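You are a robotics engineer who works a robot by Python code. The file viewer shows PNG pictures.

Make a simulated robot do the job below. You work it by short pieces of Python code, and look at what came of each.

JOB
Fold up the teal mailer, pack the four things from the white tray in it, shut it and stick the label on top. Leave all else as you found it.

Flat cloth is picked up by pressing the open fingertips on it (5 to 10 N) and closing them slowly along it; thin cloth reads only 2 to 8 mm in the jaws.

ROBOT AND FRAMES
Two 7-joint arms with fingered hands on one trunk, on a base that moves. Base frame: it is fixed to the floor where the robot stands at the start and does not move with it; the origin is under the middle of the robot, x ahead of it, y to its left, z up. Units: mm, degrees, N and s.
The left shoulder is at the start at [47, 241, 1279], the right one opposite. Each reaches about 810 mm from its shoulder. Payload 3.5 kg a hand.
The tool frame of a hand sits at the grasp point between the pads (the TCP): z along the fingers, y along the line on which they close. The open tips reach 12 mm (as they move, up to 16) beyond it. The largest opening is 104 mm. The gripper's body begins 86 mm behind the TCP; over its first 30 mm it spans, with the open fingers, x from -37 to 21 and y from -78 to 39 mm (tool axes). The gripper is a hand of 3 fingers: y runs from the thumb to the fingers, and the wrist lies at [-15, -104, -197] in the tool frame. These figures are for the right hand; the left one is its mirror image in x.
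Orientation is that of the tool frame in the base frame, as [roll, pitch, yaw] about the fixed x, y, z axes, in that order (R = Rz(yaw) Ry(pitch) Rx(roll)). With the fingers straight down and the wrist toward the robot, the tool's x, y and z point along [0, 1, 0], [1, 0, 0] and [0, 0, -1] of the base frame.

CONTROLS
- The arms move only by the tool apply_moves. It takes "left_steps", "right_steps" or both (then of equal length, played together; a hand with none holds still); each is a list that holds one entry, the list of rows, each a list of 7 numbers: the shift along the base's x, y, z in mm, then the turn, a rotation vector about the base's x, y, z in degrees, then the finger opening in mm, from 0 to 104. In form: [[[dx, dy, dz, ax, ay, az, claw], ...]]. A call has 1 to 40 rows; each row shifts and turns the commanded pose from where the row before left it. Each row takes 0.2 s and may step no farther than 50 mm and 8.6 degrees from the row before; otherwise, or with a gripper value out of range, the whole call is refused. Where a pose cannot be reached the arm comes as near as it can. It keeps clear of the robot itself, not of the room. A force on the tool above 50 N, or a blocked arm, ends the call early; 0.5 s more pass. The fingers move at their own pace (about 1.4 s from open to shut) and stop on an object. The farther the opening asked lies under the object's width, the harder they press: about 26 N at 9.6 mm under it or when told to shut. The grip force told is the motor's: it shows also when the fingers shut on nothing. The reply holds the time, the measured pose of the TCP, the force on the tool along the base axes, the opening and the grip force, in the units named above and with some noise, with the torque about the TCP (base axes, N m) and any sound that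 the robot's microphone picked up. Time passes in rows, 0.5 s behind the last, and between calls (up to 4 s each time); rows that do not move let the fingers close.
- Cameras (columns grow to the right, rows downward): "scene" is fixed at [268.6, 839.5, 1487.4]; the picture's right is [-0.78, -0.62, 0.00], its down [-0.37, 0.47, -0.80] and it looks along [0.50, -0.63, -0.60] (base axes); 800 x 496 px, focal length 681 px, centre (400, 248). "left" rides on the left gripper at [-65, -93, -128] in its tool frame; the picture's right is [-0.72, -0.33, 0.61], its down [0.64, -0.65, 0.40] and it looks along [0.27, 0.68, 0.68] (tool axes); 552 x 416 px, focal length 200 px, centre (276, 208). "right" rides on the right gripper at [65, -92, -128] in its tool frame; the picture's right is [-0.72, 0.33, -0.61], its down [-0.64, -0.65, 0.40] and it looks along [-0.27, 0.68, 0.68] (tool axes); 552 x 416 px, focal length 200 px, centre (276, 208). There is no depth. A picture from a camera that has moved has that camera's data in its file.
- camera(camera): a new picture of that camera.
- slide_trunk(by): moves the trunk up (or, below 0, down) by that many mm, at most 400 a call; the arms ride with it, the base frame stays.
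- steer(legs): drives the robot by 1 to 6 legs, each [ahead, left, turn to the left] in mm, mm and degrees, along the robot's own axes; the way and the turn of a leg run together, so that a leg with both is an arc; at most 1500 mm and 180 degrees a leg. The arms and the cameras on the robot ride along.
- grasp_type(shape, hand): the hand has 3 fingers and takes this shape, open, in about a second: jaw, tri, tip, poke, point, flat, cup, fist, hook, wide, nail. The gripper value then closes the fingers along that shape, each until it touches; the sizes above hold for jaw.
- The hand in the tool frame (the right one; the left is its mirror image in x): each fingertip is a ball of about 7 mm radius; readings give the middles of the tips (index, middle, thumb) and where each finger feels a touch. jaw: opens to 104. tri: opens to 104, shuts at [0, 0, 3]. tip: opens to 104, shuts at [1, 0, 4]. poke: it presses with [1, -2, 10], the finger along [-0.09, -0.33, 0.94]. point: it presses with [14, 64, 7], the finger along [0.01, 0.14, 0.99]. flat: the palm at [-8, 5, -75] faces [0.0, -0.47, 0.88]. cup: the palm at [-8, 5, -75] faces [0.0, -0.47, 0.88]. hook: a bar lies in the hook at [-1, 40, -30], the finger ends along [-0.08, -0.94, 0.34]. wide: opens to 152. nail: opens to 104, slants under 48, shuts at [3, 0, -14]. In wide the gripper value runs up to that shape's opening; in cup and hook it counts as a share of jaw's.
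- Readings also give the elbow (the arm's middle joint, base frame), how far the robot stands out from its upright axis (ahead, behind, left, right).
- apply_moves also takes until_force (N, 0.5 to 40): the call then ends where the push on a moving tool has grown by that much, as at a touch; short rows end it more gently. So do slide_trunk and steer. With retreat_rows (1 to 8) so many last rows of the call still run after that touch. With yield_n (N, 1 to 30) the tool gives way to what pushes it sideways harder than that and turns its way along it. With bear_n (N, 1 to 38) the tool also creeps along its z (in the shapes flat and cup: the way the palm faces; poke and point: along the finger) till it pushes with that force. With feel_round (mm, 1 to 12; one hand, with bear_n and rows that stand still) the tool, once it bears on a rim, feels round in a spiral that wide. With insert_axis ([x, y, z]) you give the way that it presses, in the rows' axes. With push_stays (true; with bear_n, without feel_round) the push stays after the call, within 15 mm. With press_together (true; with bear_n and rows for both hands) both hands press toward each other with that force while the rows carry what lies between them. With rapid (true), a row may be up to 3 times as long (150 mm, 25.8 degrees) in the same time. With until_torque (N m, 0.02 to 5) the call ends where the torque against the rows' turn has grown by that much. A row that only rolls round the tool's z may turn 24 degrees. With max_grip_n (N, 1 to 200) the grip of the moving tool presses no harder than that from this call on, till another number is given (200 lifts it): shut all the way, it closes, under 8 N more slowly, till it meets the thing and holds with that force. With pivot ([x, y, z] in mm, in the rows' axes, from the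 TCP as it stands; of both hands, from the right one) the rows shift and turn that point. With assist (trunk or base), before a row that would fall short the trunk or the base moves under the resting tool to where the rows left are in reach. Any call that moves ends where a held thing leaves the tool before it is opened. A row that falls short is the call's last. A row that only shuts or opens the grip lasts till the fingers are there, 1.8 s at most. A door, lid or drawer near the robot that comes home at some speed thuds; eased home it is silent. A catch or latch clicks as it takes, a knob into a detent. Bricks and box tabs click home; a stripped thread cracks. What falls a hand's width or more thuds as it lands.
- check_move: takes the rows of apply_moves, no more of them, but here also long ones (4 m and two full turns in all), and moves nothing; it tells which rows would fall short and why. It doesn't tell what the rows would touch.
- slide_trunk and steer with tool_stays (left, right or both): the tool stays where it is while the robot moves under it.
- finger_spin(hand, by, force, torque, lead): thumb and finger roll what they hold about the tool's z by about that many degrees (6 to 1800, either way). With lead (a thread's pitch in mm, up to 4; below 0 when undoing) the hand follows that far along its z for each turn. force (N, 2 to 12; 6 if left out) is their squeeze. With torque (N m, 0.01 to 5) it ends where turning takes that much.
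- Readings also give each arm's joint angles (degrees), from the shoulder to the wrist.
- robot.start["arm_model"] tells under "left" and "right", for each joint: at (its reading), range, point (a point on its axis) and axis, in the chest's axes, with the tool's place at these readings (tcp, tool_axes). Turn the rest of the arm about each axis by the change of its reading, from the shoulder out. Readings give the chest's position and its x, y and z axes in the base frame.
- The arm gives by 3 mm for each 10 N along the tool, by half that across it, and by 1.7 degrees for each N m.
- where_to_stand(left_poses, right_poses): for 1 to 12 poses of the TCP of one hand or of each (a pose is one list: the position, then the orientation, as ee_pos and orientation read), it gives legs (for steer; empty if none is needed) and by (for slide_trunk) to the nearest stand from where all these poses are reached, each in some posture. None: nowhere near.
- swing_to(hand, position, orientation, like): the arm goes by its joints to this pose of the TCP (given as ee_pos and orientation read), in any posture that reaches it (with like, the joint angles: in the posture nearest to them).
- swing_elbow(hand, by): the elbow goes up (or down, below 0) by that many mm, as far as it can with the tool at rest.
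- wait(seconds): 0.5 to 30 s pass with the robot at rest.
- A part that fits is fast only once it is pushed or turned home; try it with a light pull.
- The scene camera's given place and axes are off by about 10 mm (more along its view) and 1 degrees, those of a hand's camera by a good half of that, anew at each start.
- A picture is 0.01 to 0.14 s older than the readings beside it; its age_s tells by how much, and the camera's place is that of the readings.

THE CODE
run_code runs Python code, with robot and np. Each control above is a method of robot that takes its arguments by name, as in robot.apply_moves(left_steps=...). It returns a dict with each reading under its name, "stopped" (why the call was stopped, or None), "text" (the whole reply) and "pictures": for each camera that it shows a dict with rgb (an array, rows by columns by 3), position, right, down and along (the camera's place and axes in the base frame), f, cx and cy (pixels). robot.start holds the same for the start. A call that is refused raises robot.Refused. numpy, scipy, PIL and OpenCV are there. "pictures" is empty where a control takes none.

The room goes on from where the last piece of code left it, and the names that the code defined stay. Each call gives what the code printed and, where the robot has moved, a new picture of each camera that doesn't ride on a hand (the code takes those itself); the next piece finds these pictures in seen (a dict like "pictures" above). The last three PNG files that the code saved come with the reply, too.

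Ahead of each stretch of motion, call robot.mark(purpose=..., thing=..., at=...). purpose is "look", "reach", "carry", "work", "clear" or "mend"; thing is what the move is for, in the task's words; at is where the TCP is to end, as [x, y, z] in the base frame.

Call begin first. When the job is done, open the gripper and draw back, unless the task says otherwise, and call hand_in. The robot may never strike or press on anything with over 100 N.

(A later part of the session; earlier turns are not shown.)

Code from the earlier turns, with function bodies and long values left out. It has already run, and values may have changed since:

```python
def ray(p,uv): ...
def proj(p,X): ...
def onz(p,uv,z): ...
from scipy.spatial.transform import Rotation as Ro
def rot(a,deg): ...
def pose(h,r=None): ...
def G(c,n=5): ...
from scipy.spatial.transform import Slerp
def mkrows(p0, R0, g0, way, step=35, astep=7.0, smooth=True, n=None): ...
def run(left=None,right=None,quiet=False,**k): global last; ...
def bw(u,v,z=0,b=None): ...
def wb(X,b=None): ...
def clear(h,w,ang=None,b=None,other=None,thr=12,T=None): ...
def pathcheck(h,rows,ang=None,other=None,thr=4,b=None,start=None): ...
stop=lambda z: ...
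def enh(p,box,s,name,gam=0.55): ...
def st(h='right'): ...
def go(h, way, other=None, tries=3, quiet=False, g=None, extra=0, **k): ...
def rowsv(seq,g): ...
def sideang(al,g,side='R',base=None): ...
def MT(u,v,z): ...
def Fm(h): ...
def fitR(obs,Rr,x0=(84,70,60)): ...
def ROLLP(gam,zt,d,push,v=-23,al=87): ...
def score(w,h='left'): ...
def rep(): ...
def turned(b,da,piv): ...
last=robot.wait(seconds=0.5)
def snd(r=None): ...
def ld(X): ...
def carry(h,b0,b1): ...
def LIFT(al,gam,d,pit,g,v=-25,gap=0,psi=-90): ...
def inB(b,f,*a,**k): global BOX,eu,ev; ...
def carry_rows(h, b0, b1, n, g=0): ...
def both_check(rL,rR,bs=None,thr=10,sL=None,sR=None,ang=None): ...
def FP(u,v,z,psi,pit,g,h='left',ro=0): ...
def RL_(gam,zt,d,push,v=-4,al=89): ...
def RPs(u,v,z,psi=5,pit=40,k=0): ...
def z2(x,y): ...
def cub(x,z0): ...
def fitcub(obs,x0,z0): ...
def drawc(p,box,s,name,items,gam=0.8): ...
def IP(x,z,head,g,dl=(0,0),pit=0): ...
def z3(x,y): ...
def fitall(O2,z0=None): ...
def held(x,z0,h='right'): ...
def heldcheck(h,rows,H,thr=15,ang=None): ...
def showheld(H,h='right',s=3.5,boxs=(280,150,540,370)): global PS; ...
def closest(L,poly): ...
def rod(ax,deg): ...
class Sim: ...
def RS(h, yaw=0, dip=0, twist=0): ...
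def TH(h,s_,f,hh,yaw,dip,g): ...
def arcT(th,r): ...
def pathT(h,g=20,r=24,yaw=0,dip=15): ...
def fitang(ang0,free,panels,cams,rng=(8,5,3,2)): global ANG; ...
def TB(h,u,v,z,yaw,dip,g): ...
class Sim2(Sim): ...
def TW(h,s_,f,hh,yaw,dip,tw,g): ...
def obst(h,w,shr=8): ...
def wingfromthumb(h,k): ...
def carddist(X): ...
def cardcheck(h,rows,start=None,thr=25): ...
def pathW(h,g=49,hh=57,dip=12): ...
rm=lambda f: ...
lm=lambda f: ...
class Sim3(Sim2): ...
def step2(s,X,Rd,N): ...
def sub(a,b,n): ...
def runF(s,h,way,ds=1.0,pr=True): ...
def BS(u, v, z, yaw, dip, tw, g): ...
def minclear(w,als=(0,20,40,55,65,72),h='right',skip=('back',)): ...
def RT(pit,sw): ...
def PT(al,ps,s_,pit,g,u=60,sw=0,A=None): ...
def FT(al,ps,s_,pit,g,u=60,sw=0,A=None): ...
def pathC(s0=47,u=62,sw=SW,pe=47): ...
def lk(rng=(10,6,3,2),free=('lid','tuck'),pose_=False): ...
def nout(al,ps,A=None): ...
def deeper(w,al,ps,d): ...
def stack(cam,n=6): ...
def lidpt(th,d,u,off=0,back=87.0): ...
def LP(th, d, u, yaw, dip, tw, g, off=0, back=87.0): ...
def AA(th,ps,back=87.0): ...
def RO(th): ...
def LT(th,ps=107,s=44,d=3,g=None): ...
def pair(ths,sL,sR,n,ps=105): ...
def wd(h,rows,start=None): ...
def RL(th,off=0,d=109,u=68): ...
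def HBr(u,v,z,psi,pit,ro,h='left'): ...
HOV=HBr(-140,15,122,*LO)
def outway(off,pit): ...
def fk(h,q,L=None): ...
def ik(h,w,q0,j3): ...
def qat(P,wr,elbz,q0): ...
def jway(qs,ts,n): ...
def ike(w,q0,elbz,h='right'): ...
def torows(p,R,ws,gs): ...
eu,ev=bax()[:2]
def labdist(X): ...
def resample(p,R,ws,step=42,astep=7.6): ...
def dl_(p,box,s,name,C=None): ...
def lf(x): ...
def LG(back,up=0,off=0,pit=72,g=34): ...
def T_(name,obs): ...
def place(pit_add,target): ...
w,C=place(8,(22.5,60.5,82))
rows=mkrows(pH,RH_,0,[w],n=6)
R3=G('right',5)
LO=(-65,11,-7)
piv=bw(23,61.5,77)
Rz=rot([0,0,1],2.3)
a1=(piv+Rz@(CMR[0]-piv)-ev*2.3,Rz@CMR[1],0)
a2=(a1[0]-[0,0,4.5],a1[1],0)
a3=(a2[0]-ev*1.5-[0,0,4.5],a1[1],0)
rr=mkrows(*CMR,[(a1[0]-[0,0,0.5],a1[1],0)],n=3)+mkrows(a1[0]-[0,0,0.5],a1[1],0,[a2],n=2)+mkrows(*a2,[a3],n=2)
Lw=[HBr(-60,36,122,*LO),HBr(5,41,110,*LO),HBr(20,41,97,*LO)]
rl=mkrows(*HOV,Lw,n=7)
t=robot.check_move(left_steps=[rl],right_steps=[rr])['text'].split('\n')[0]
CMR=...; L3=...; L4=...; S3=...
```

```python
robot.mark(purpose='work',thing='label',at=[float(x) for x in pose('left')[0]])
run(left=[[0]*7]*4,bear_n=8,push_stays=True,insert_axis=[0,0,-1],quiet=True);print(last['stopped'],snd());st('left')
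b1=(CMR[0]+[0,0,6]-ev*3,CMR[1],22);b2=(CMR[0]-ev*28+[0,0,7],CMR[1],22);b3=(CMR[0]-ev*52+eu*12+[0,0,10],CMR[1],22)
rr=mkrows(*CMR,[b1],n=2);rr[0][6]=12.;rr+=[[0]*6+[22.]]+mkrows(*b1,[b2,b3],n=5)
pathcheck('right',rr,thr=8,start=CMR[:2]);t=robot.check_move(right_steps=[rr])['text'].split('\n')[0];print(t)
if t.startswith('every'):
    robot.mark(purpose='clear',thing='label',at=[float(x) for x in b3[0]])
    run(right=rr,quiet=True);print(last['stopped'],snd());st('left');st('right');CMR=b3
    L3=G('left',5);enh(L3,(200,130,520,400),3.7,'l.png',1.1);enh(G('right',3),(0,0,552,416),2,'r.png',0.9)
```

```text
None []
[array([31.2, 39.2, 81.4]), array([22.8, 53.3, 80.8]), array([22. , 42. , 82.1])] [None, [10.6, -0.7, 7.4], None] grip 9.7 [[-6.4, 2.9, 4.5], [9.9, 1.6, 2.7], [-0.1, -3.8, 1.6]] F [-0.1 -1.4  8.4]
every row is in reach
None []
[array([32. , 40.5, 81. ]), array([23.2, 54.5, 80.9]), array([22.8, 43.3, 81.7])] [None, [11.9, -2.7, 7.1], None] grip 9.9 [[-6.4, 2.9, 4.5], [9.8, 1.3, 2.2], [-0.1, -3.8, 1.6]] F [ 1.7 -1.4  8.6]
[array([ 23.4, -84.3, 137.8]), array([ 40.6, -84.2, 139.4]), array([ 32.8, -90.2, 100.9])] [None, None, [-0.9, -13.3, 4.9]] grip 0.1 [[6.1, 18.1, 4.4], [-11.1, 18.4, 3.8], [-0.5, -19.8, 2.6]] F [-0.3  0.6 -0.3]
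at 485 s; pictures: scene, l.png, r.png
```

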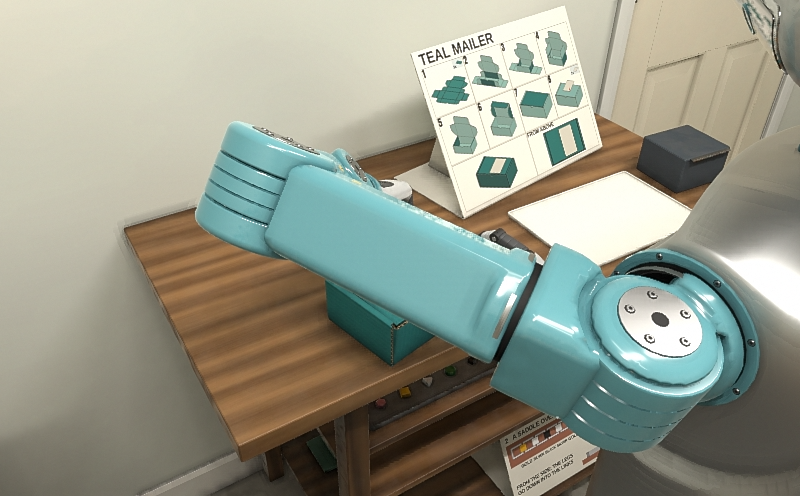

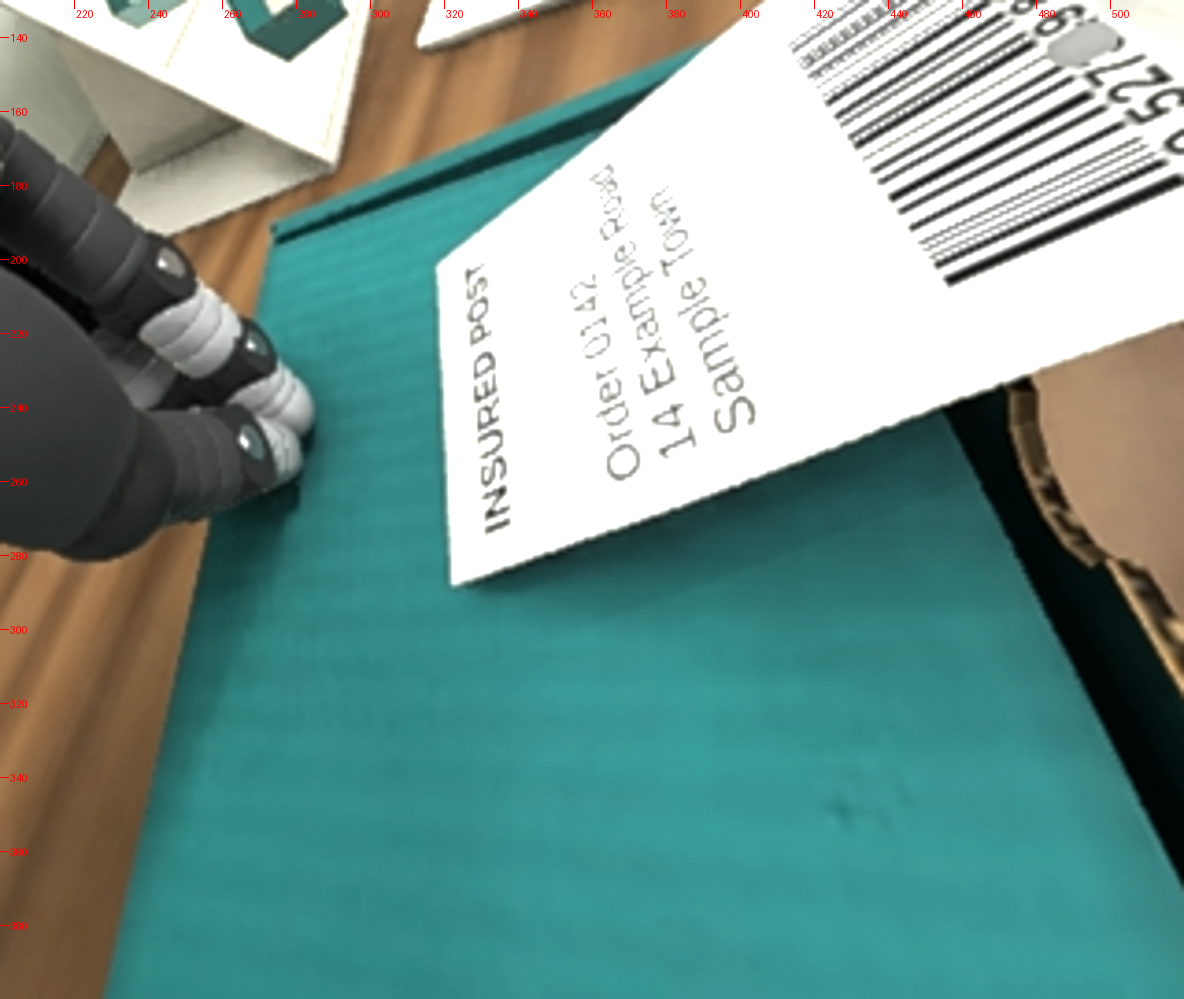

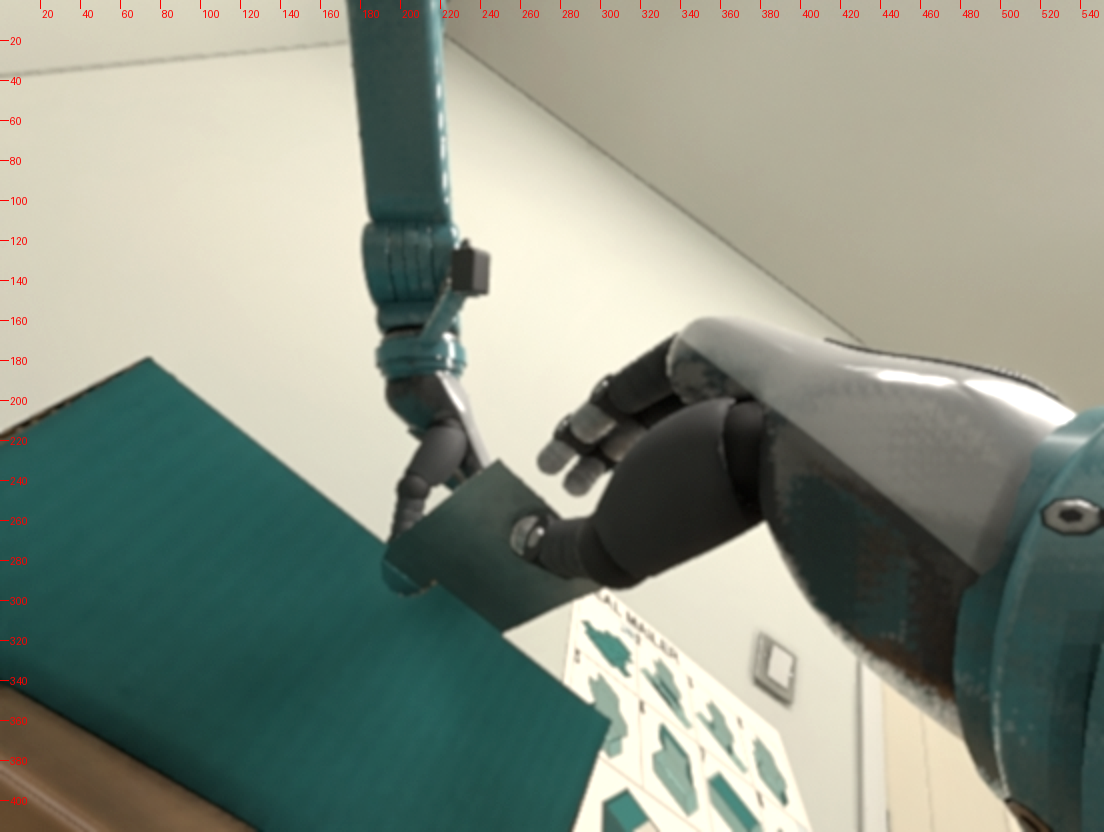

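```python
R3=G('right',6)
def onlid(p,uv,dz=0):
    o,d=ray(p,(uv[0]-0.5,uv[1]-0.5));a=bw(0,66,73.3+dz);n=np.array([0,0,1.])-ev*0.048
    return o+d*((a-o)@n)/(d@n)
print('now  FL',wb(onlid(L3,(322,288.3))).round(1),'FR',wb(onlid(L3,(318,201.5))).round(1))
print('then FL',wb(onlid(L3,(264,308.3))).round(1),'FR',wb(onlid(L3,(277,222))).round(1),'first hinge',wb(onlid(L3,(315,304))).round(1),wb(onlid(L3,(314,209))).round(1))
print('back edge',[wb(onlid(L3,uv)).round(1) for uv in [(229,395),(245,325),(257,270),(272,200)]])
print('front edge',[wb(onlid(L3,uv)).round(1) for uv in [(455,242),(490,310),(519,368)]],'right edge',[wb(onlid(L3,uv)).round(1) for uv in [(275,195.5),(360,165.5)]])
print(wb(L3['position']).round(1))
enh(L3,(250,20,552,330),3.9,'l.png',1.1);enh(R3,(170,200,330,340),7.5,'r.png',0.6);enh(L4,(200,130,520,400),3.7,'a.png',1.1)
```

```text
now  FL [-3.8  8.1 70.5] FR [73.6 12.1 70.7]
then FL [-15.3  51.3  72.6] FR [62.2 54.  72.7] first hinge [-13.2  12.6  70.7] [65.9 15.8 70.9]
back edge [array([-62.8,  65.7,  73.3]), array([-26.1,  65.4,  73.3]), array([14.8, 65.7, 73.3]), array([96.3, 66.7, 73.3])]
front edge [array([ 15.8, -65.1,  67. ]), array([-17.1, -65.5,  67. ]), array([-36.1, -65.5,  67. ])] right edge [array([102.1,  63.8,  73.2]), array([103. , -27.4,  68.8])]
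[-52.2 -49.  189.3]
at 485 s; pictures: l.png, r.png, a.png
```

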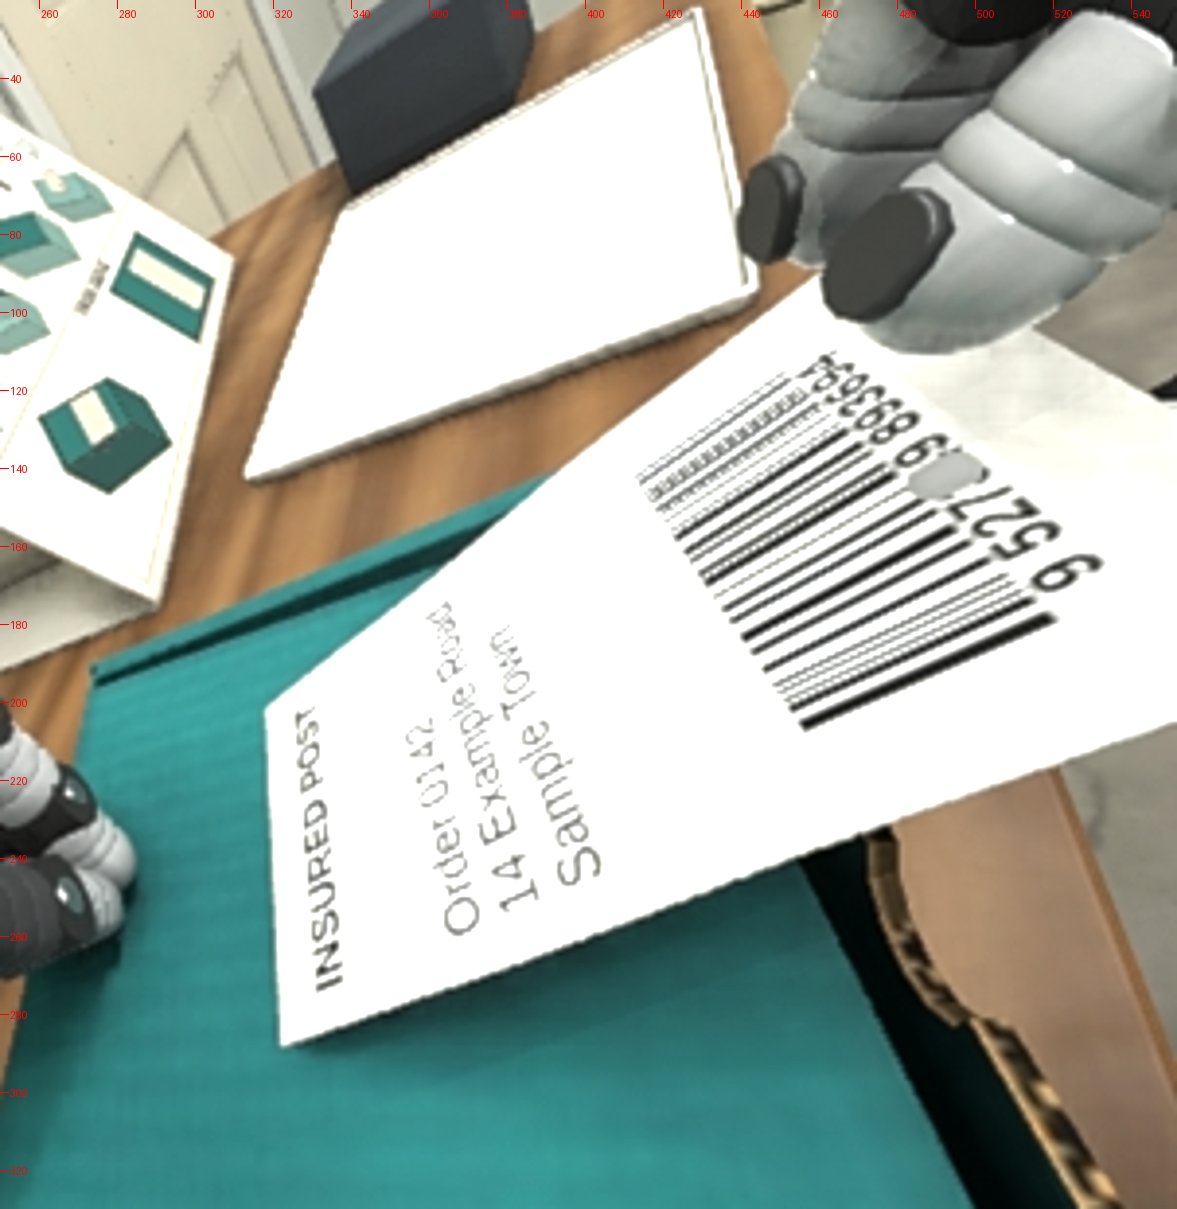

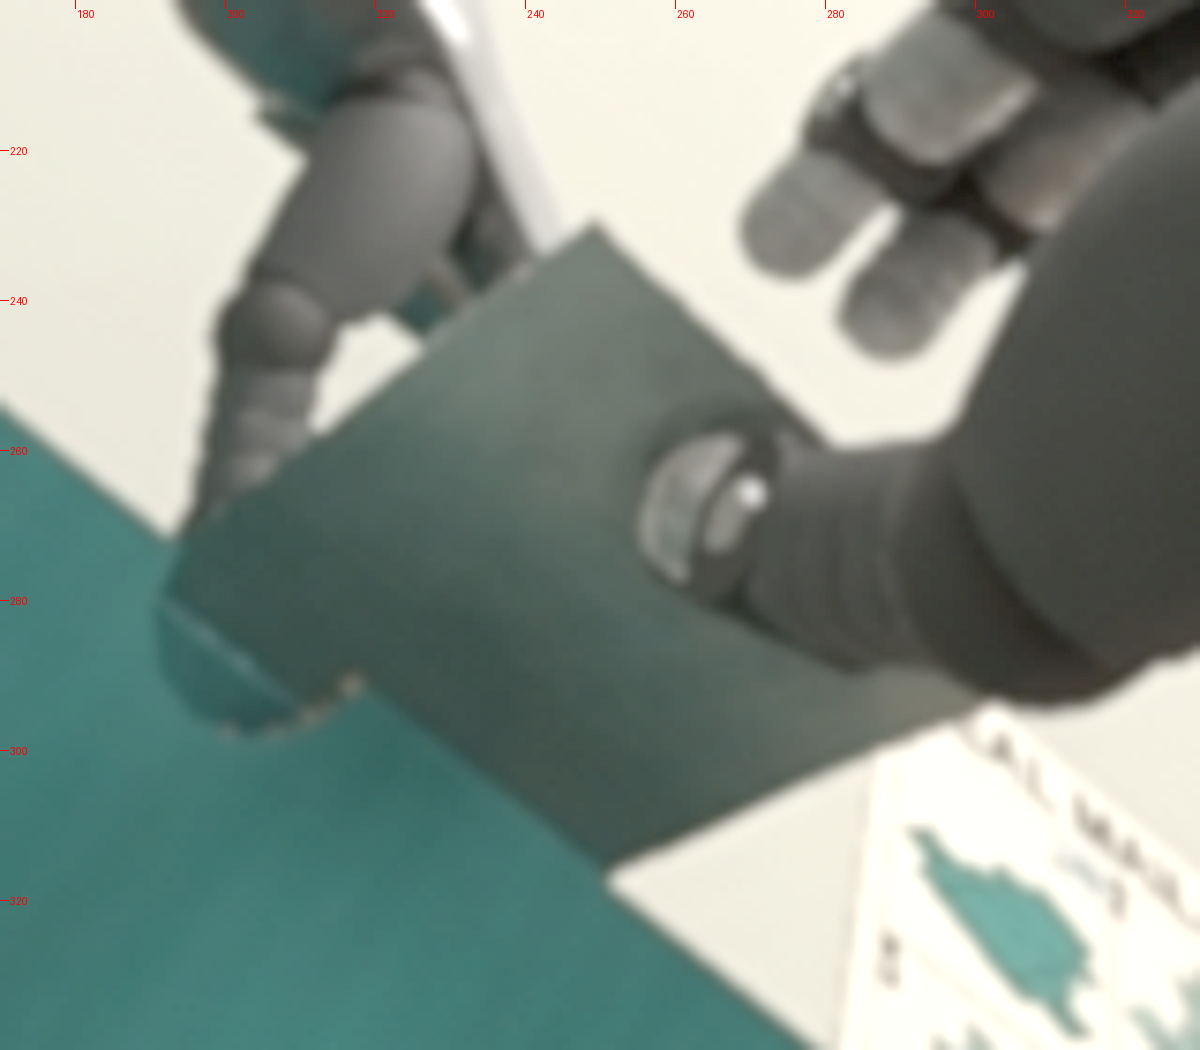

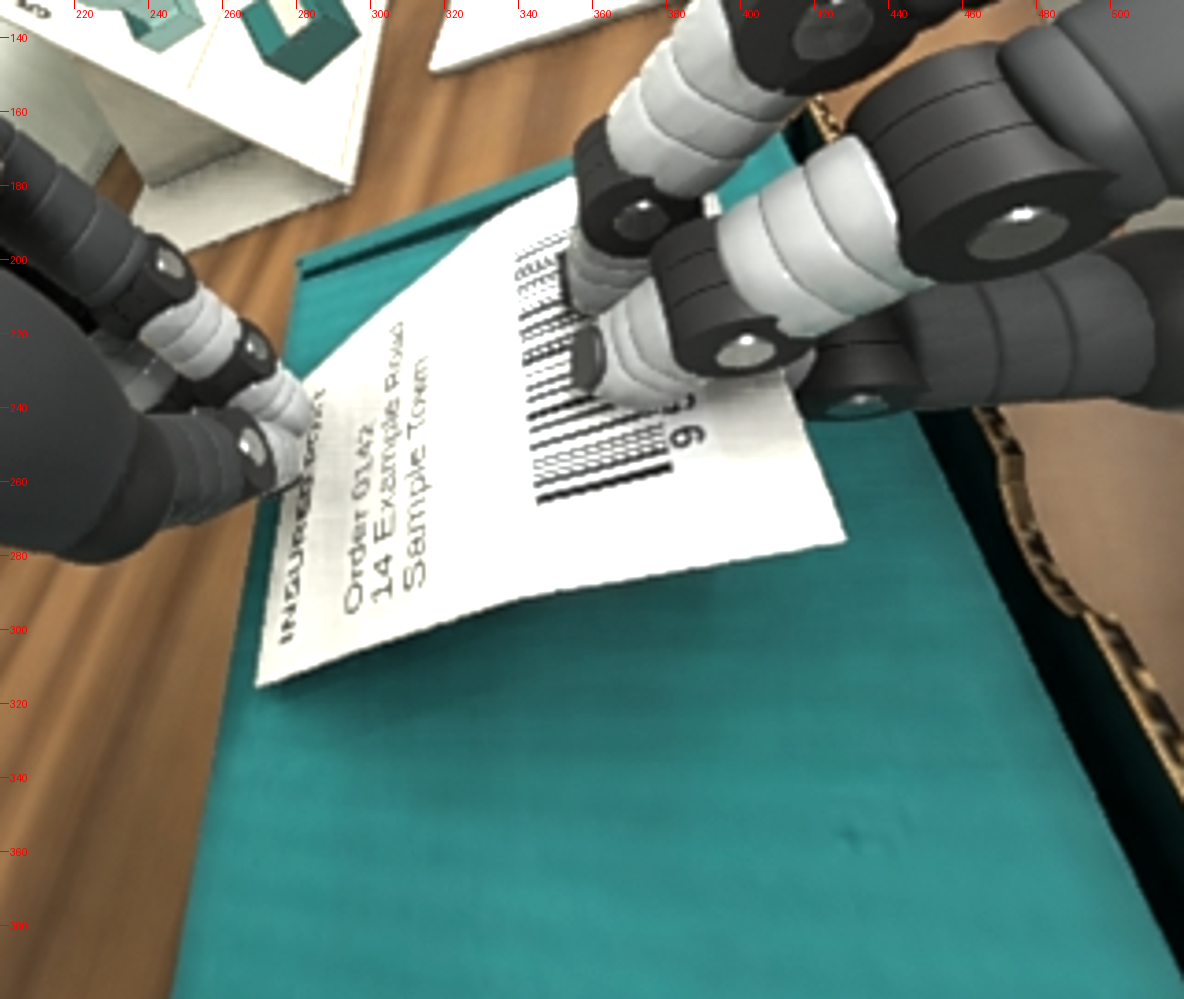

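```python
print('before the press: FL',wb(onlid(L4,(268.7,315.7))).round(1),'far edge pts',[wb(onlid(L4,uv)).round(1) for uv in [(273,286),(276.3,265)]])
print('a3',wb(a3[0]).round(1),'now',wb(pose('right')[0]).round(1))
o,d=ray(R3,(249,228.5))
FLn=onlid(L3,(322,288.3))
for t in np.arange(140,175,3.):
    x=o+d*t
    if 112<np.linalg.norm(x-FLn)<122: print(wb(x).round(1),round(np.linalg.norm(x-FLn),1),np.round(proj(L3,x)))
for pa,z in [(-6,103),(-8,101),(-10,100),(-12,98)]:
    R=rot(eu,pa)@a3[1];w_=(bw(23,-40,z),R,0);print(pa,z,clear('right',w_,thr=12),'| open',clear('right',(w_[0]+[0,0,9],R,20),thr=12))
```

```text
before the press: FL [-15.2  59.4  73. ] far edge pts [array([ 7.8, 59.8, 73. ]), array([27. , 59.9, 73. ])]
a3 [ 19.3 -38.4 111.6] now [ 31.  -90.5 120.8]
[  -1.  -105.   111.3] 120.2 [683. 176.]
[  -0.6 -102.4  112.7] 118.3 [664. 175.]
[ -0.1 -99.8 114.2] 116.4 [646. 173.]
[  0.3 -97.2 115.6] 114.6 [629. 172.]
[  0.8 -94.6 117. ] 112.8 [612. 171.]
-6 103 front/thumb:8+thumbP:11 | open 
-8 101 front/thumb:8+thumbP:11 | open 
-10 100 front/thumb:8 | open 
-12 98 front/thumb:8 | open
at 485 s; pictures: none, as the robot has not moved
```

```python
pL,RLm=pose('left')
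c1=(CMR[0]-[0,0,10.5],CMR[1],0)
RT_=rot([0,0,1],-2.0)@rot(eu,-8)@a3[1];c2=(bw(19,-40.3,101.5),RT_,0)
rr1=mkrows(*CMR,[c1],n=2);rr1[0][6]=11.;rr1+=[[0]*7]
rr2=mkrows(*c1,[(bw(23,-60,105),Slerp([0,1],Ro.from_matrix([c1[1],RT_]))(0.65).as_matrix(),0),c2],n=7)
# the left command lies about 5 mm under the measured pose after the push
Lh=HBr(22,31,112,*LO)
rl1=mkrows(pL,RLm,0,[(pL+[0,0,18],RLm,0),Lh],n=3)
pathcheck('right',rr1+rr2,thr=9,start=CMR[:2]);print(clear('left',HBr(22,31,80,*LO),other=c2,thr=30))
t=robot.check_move(left_steps=[rl1+[[0]*7]*7],right_steps=[rr1+rr2])['text'].split('\n')[0];print(t)
if t.startswith('every'):
    robot.mark(purpose='mend',thing='label',at=[float(x) for x in c2[0]])
    run(left=rl1,right=rr1,max_grip_n=8,quiet=True);print(last['stopped'],snd());st('left');st('right')
    if not last['stopped'] and last.get('right_touch') and sum(x is not None for x in last['right_touch'])>=2:
        run(right=rr2,quiet=True);print(last['stopped'],snd());st('right');CMR=c2
    print(wb(pose('left')[0]).round(1),wb(Lh[0]).round(1),wb(pose('right')[0]).round(1))
    L3=G('left',5);enh(L3,(200,130,520,400),3.7,'l.png',1.1)
```

```text
row 10 front/thumb:9
back/index:28+middle:13+thumb:28 lid/index:4+middle:0+thumb:2
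every row is in reach
None []
[array([ 31.7,  28.1, 107.7]), array([ 23.9,  42.3, 106.7]), array([ 22.5,  30.1, 108. ])] None grip 7.6 [[-5.7, 3.4, 3.9], [10.4, 2.5, 2.7], [-0.1, -3.8, 1.6]] F [-0.5 -0.4  0.6]
[array([ 25.2, -87. , 117.4]), array([ 40.1, -85.6, 121.2]), array([ 28.8, -90.1, 104.4])] [[4.6, 1.0, 2.0], None, [2.2, 0.6, 2.1]] grip 8.0 [[4.0, 7.6, 2.5], [-11.2, 10.4, 3.0], [1.4, -6.0, 0.9]] F [-0.8  0.  -0.6]
None []
[array([ 10.6, -35.5, 105.1]), array([ 26.8, -34.8, 108.3]), array([ 15.9, -40.3,  95.8])] [[5.3, 0.7, 2.0], [-12.5, 2.8, 2.5], [2.1, 0.9, 2.1]] grip 8.3 [[5.6, 5.5, 3.5], [-10.8, 7.6, 3.4], [1.0, -5.1, 1.3]] F [ 0.1 -0.7 -0.4]
[ 25.5  32.  110.1] [ 27.2  33.9 115.7] [ 16.6 -40.2 101.1]
at 488 s; pictures: scene, l.png
```

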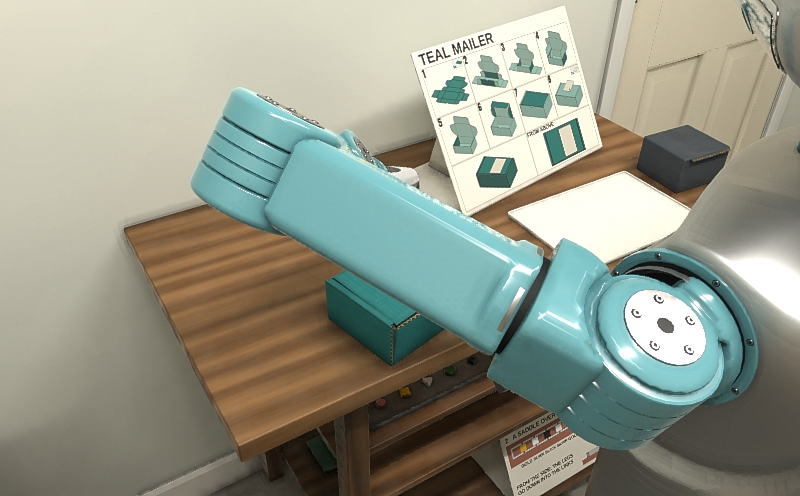

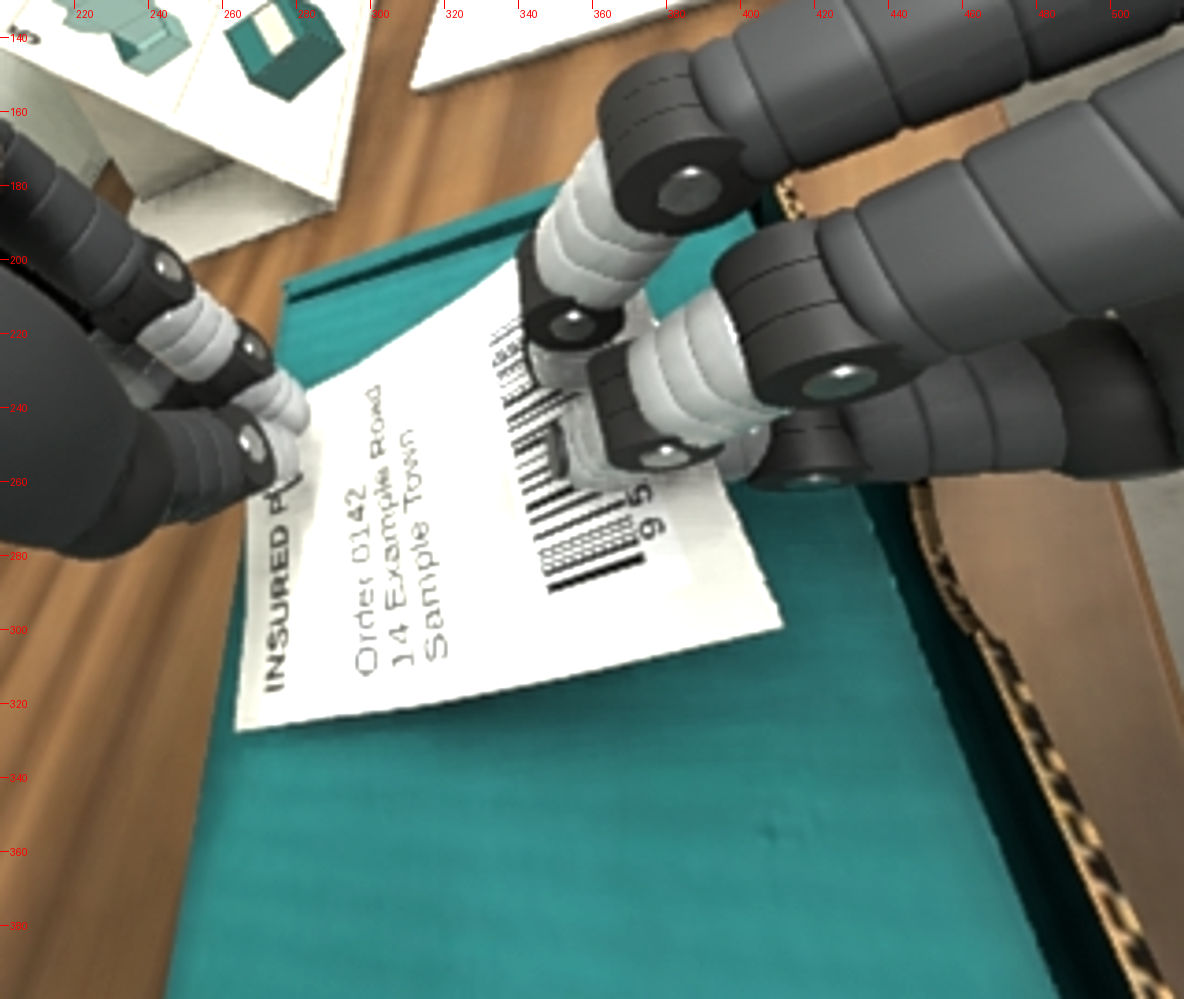

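```python
print('FL',wb(onlid(L3,(263.6,327.6))).round(1),'far edge',[wb(onlid(L3,uv)).round(1) for uv in [(265.3,300),(266.8,272)]])
print('back edge',[wb(onlid(L3,uv)).round(1) for uv in [(245.5,395),(256.5,325),(263.5,280),(276,215)]],'front',[wb(onlid(L3,uv)).round(1) for uv in [(434,266),(458,328),(485,397)]])
R3=G('right',5);enh(R3,(170,180,330,320),7.5,'r.png',0.6);enh(L3,(245,225,325,340),10,'l.png',1.0)
for z in (96,99,102,105): print('NL at',z,wb(onz(L3,(411,299.5),803.3+z)).round(1),np.round(proj(R3,onz(L3,(411,299.5),803.3+z)),1))
```

```text
FL [-20.   59.4  73. ] far edge [array([ 1.5, 62.1, 73.1]), array([27.8, 65.8, 73.3])]
back edge [array([-61.3,  66. ,  73.3]), array([-18.3,  67.1,  73.4]), array([20. , 68.1, 73.4]), array([100. ,  66.7,  73.3])] front [array([ 17. , -65.5,  67. ]), array([-17.3, -65.4,  67. ]), array([-43.8, -65.3,  67. ])]
NL at 96 [-11.6 -50.4  96. ] [253.4 231. ]
NL at 99 [-12.6 -50.7  99. ] [254.9 227.2]
NL at 102 [-13.5 -50.9 102. ] [256.4 223.4]
NL at 105 [-14.5 -51.1 105. ] [257.9 219.7]
at 488 s; pictures: r.png, l.png
```

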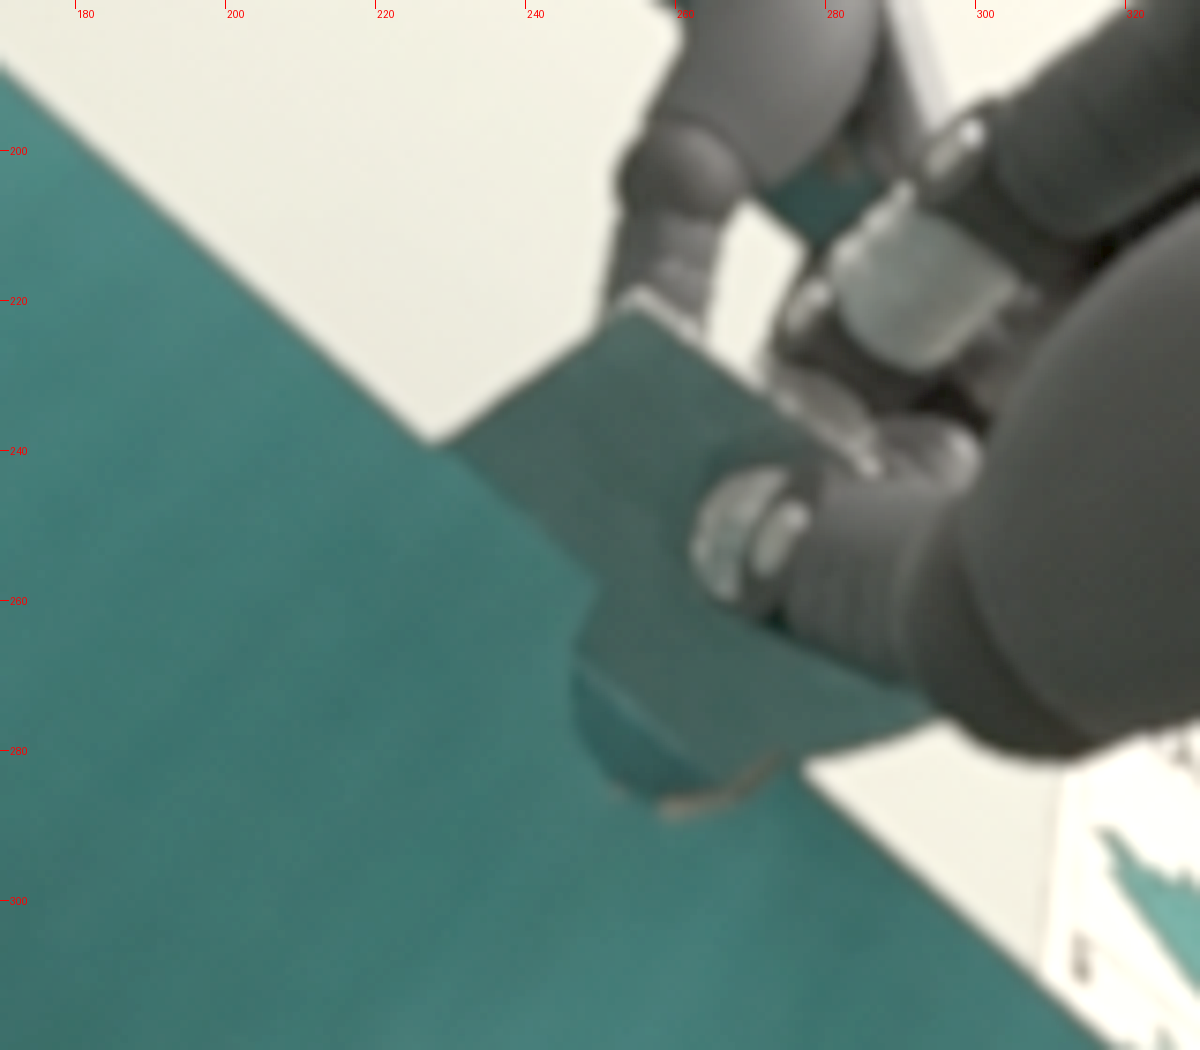

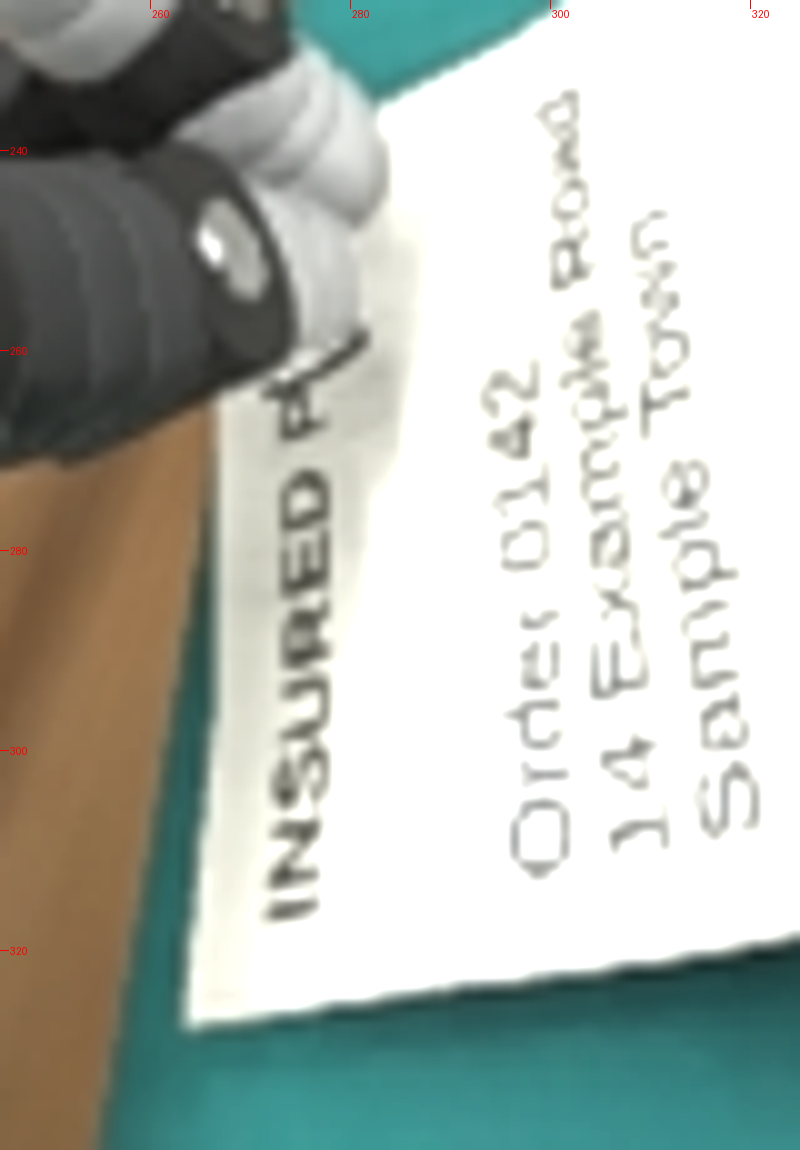

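```python
dax=ev*np.cos(np.radians(15))-np.array([0,0,np.sin(np.radians(15))])
c3=(CMR[0]+eu*0.5,rot([0,0,1],-3.0)@rot(dax,4.0)@CMR[1],0)
rr=mkrows(*CMR,[c3],n=3);rl=[list(map(float,np.r_[ev*0.8+eu*0.3+[0,0,-3],0,0,0,0]))]*3
print(clear('right',c3,thr=10))
robot.mark(purpose='mend',thing='label',at=[float(x) for x in c3[0]])
run(left=rl,right=rr,quiet=True);print(last['stopped'],snd());st('left');st('right');CMR=c3
L3=G('left',5);enh(L3,(230,170,450,370),5.4,'l.png',1.1)
```

```text
front/thumb:9
None []
[array([32.6, 31.5, 99.3]), array([24.8, 45.6, 98.3]), array([23.4, 33.5, 99.6])] None grip 8.1 [[-5.7, 3.4, 3.9], [10.4, 2.5, 2.7], [-0.1, -3.8, 1.6]] F [-0.4 -1.   0.2]
[array([ 12.5, -34.9, 105.5]), array([ 28.9, -35.4, 107.6]), array([ 16.9, -40. ,  95.8])] [[5.6, 1.0, 1.9], [-11.7, 3.5, 3.5], [2.5, 2.0, 2.6]] grip 8.0 [[5.6, 5.5, 3.5], [-10.8, 7.6, 3.4], [1.0, -5.1, 1.3]] F [-0.1  0.1  0.5]
at 489 s; pictures: scene, l.png
```

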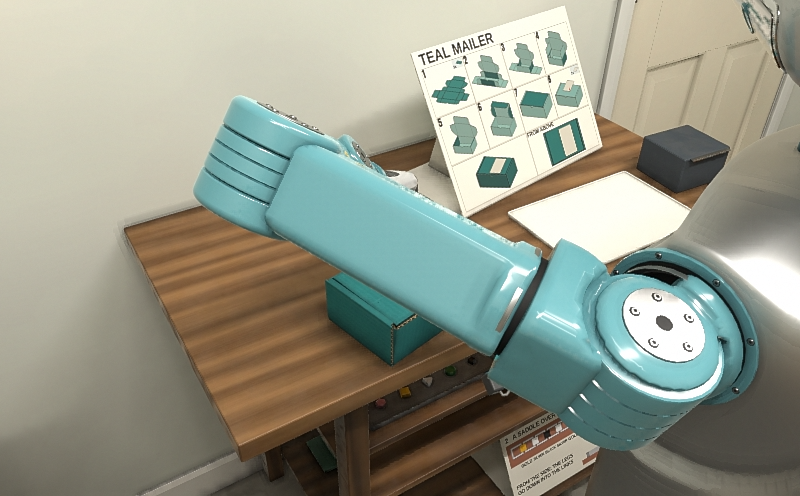

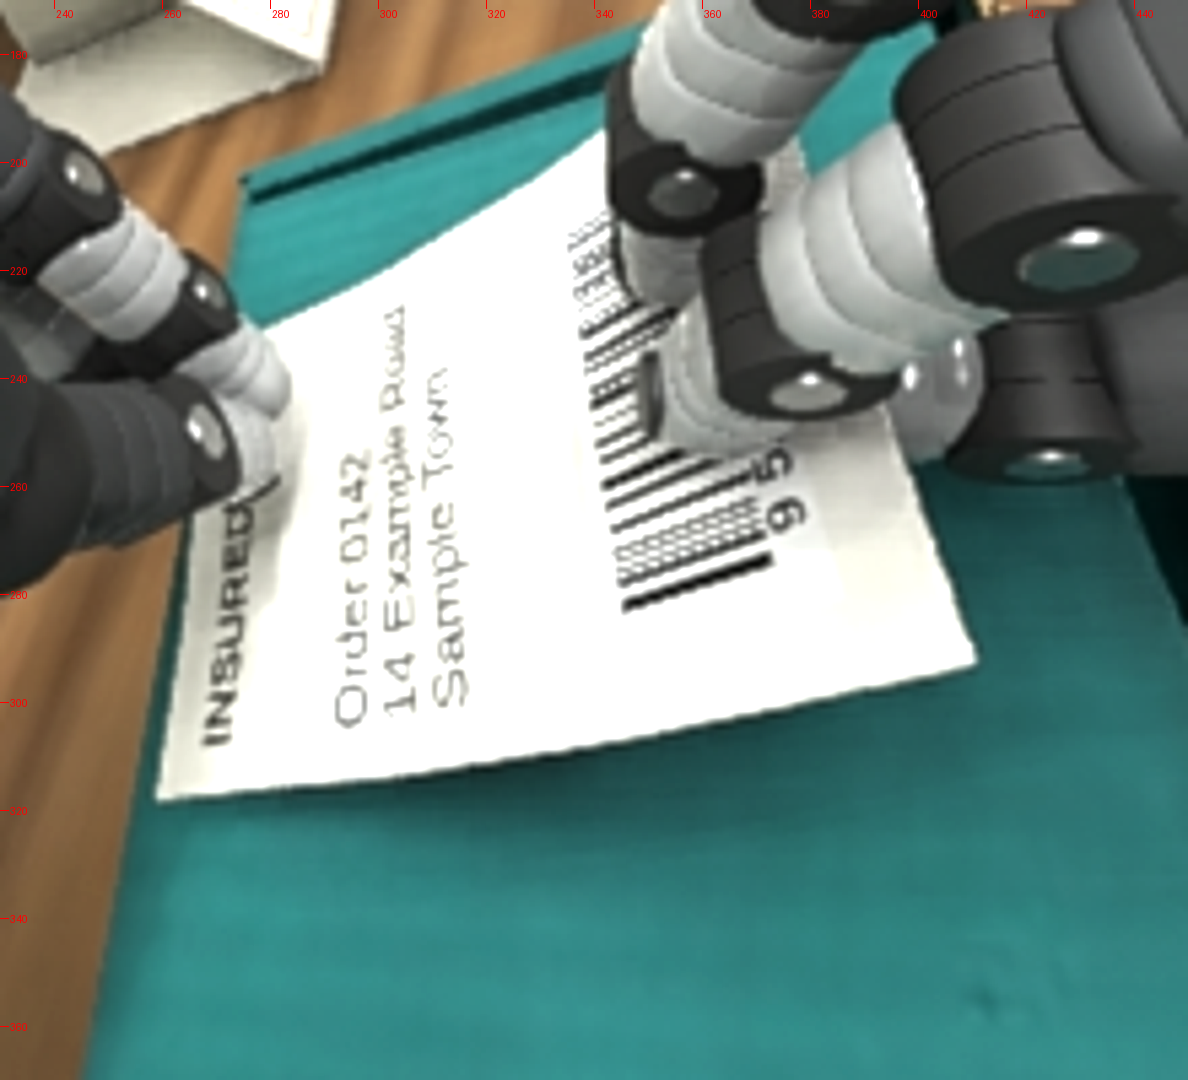

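```python
FLp=wb(onlid(L3,(259,318.3)));F2=wb(onlid(L3,(265.3,268)));BE=[wb(onlid(L3,uv)) for uv in [(245.3,369),(253,320),(261.7,273),(275,206)]]
print('FL',FLp.round(1),F2.round(1),'back',[b.round(1) for b in BE],'NL',wb(onz(L3,(410.5,292.3),803.3+104)).round(1))
dv=float(np.clip((np.mean([b[1] for b in BE[1:3]])-6.3)-(FLp[1]+F2[1])/2,-3.5,1));print(dv)
c4=(CMR[0]+ev*dv,CMR[1],0)
robot.mark(purpose='work',thing='label',at=[float(x) for x in pose('left')[0]-[0,0,18]])
run(left=[list(map(float,np.r_[-ev*1.5+[0,0,-3],0,0,0,0]))]*2,right=mkrows(*CMR,[c4],n=2),quiet=True);CMR=c4
run(left=[[0,0,-4,0,0,0,0]]*5,until_force=4,quiet=True);print(last['stopped'],snd())
run(left=[[0]*7]*4,bear_n=9,push_stays=True,insert_axis=[0,0,-1],quiet=True);print(last['stopped'],snd());st('left');st('right')
L3=G('left',5);enh(L3,(230,160,450,360),5.4,'l.png',1.1)
```

```text
FL [-15.9  61.3  73.1] [27.  64.1 73.2] back [array([-48.3,  65.8,  73.3]), array([-17.2,  67.1,  73.4]), array([22.5, 67.3, 73.4]), array([106.2,  66.3,  73.3])] NL [-14.5 -49.5 104. ]
-1.7961210413736879
stopped in row 5 (left hand): the force on the tool changed by as much as was asked; the commanded pose now lies on the row's line, as far along as the tool got []
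None []
[array([34.3, 28.4, 81.7]), array([24.3, 40.9, 81.9]), array([23.2, 30.2, 80.6])] [None, [11.1, -2.4, 6.4], None] grip 8.2 [[-5.8, 3.9, 4.0], [9.6, 0.5, 1.3], [0.6, -5.3, 2.6]] F [-1.6 -1.7  9.9]
[array([ 13.3, -36.3, 104.6]), array([ 30.1, -36.9, 106.6]), array([ 17.6, -41.4,  94.9])] [[5.5, 0.9, 2.0], [-10.9, 0.9, 1.9], [1.5, 0.9, 2.9]] grip 8.0 [[5.6, 5.5, 3.5], [-11.3, 7.5, 3.2], [1.0, -5.1, 1.3]] F [0.8 1.3 0.4]
at 492 s; pictures: scene, l.png
```

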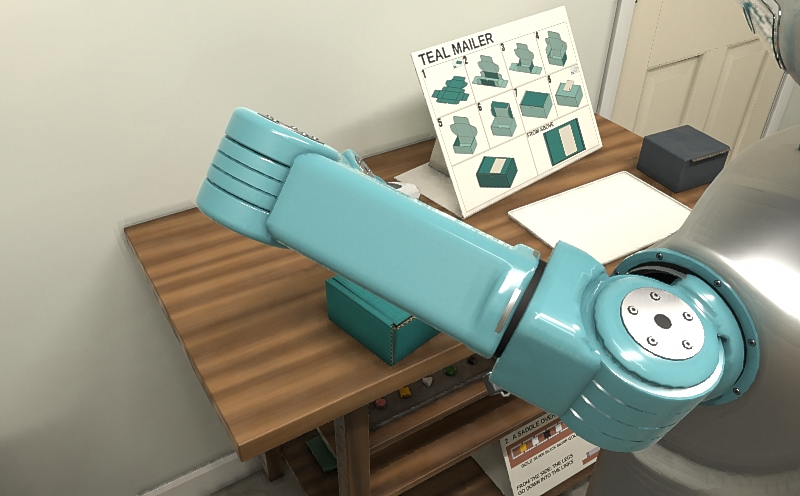

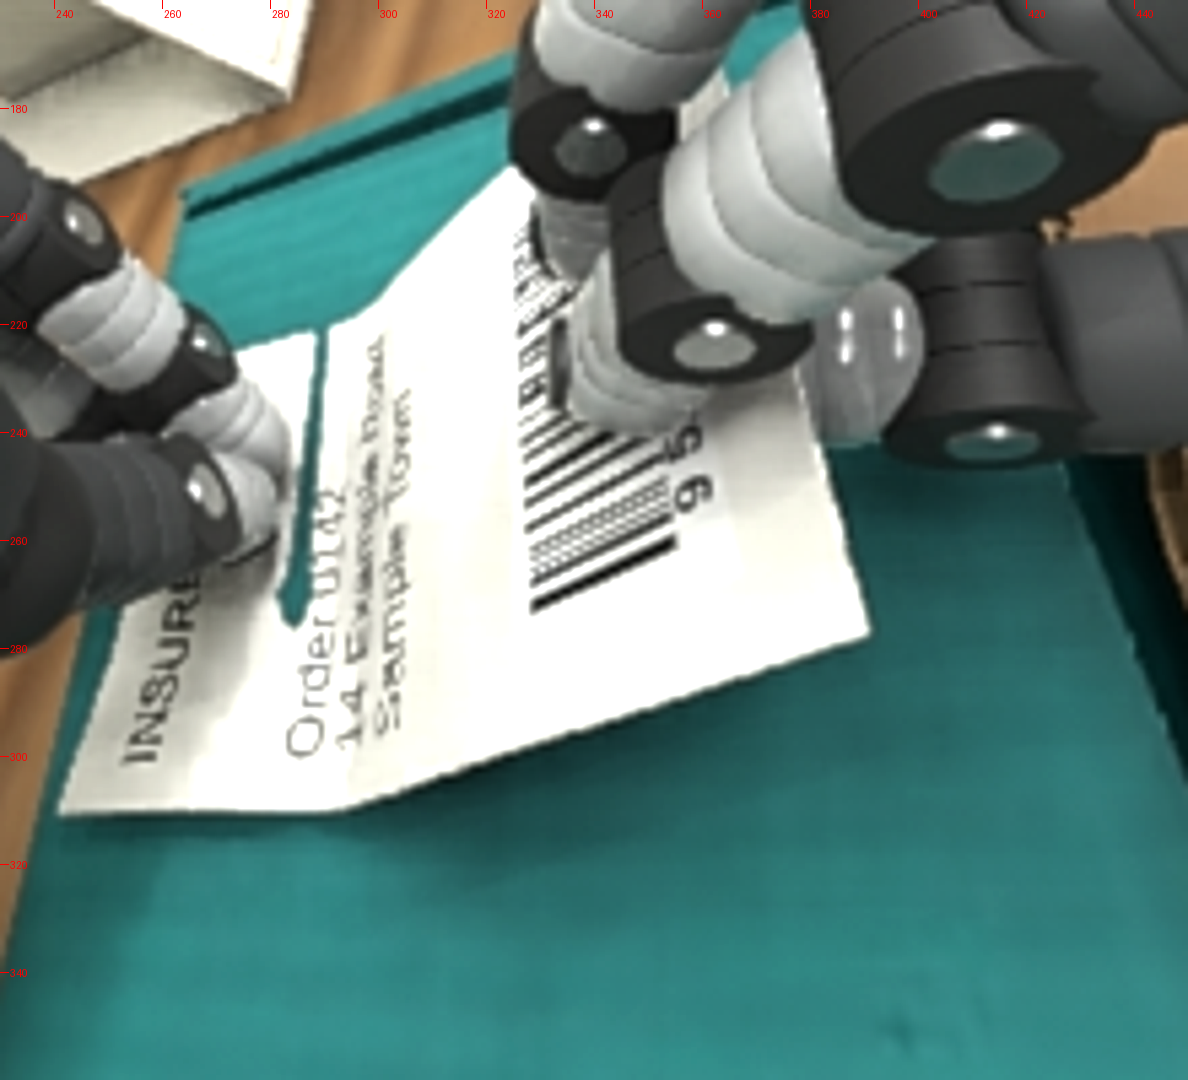

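```python
print('FL',wb(onlid(L3,(240.5,310.7))).round(1),wb(onlid(L3,(252.5,273))).round(1),'stripe',[wb(onlid(L3,uv)).round(1) for uv in [(284,274),(289.5,221)]],'back',[wb(onlid(L3,uv)).round(1) for uv in [(230.5,338),(245.5,274),(263,200)]])
b1=(CMR[0]+[0,0,9]-ev*1,CMR[1],22);b2=(CMR[0]-ev*22+[0,0,10],CMR[1],22);b3=(CMR[0]-ev*42+[0,0,10],CMR[1],22)
rr=mkrows(*CMR,[b1],n=2);rr[0][6]=12.;rr+=[[0]*6+[22.]]+mkrows(*b1,[b2,b3],n=6)
pathcheck('right',rr,thr=7,start=CMR[:2]);t=robot.check_move(right_steps=[rr])['text'].split('\n')[0];print(t)
if t.startswith('every'):
    robot.mark(purpose='clear',thing='label',at=[float(x) for x in b3[0]])
    run(right=rr,quiet=True);print(last['stopped'],snd());st('left');st('right');CMR=b3
    L3=G('left',5);enh(L3,(210,110,500,380),4.2,'l.png',1.1)
```

```text
FL [-13.1  61.4  73.1] [16.3 57.6 72.9] stripe [array([11.9, 25.9, 71.4]), array([62.4, 26.6, 71.4])] back [array([-31. ,  64.9,  73.2]), array([16.2, 65.4, 73.3]), array([104.3,  66.1,  73.3])]
every row is in reach
None []
[array([34.7, 28.2, 81.5]), array([25.9, 43.2, 79.8]), array([25.3, 31.2, 81.7])] None grip 8.1 [[-6.1, 4.2, 4.2], [11.3, 2.6, 3.5], [0.6, -2.8, 1.9]] F [-2.1 -2.1  9.3]
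[array([ 13.1, -76. , 127.2]), array([ 29.9, -77.5, 127.6]), array([ 18.4, -87. ,  91.5])] [None, None, [0.2, -11.3, 3.7]] grip 0.1 [[6.2, 17.8, 4.1], [-10.6, 18.0, 3.4], [0.4, -19.4, 2.9]] F [ 0.3 -0.6  0.2]
at 495 s; pictures: scene, l.png
```

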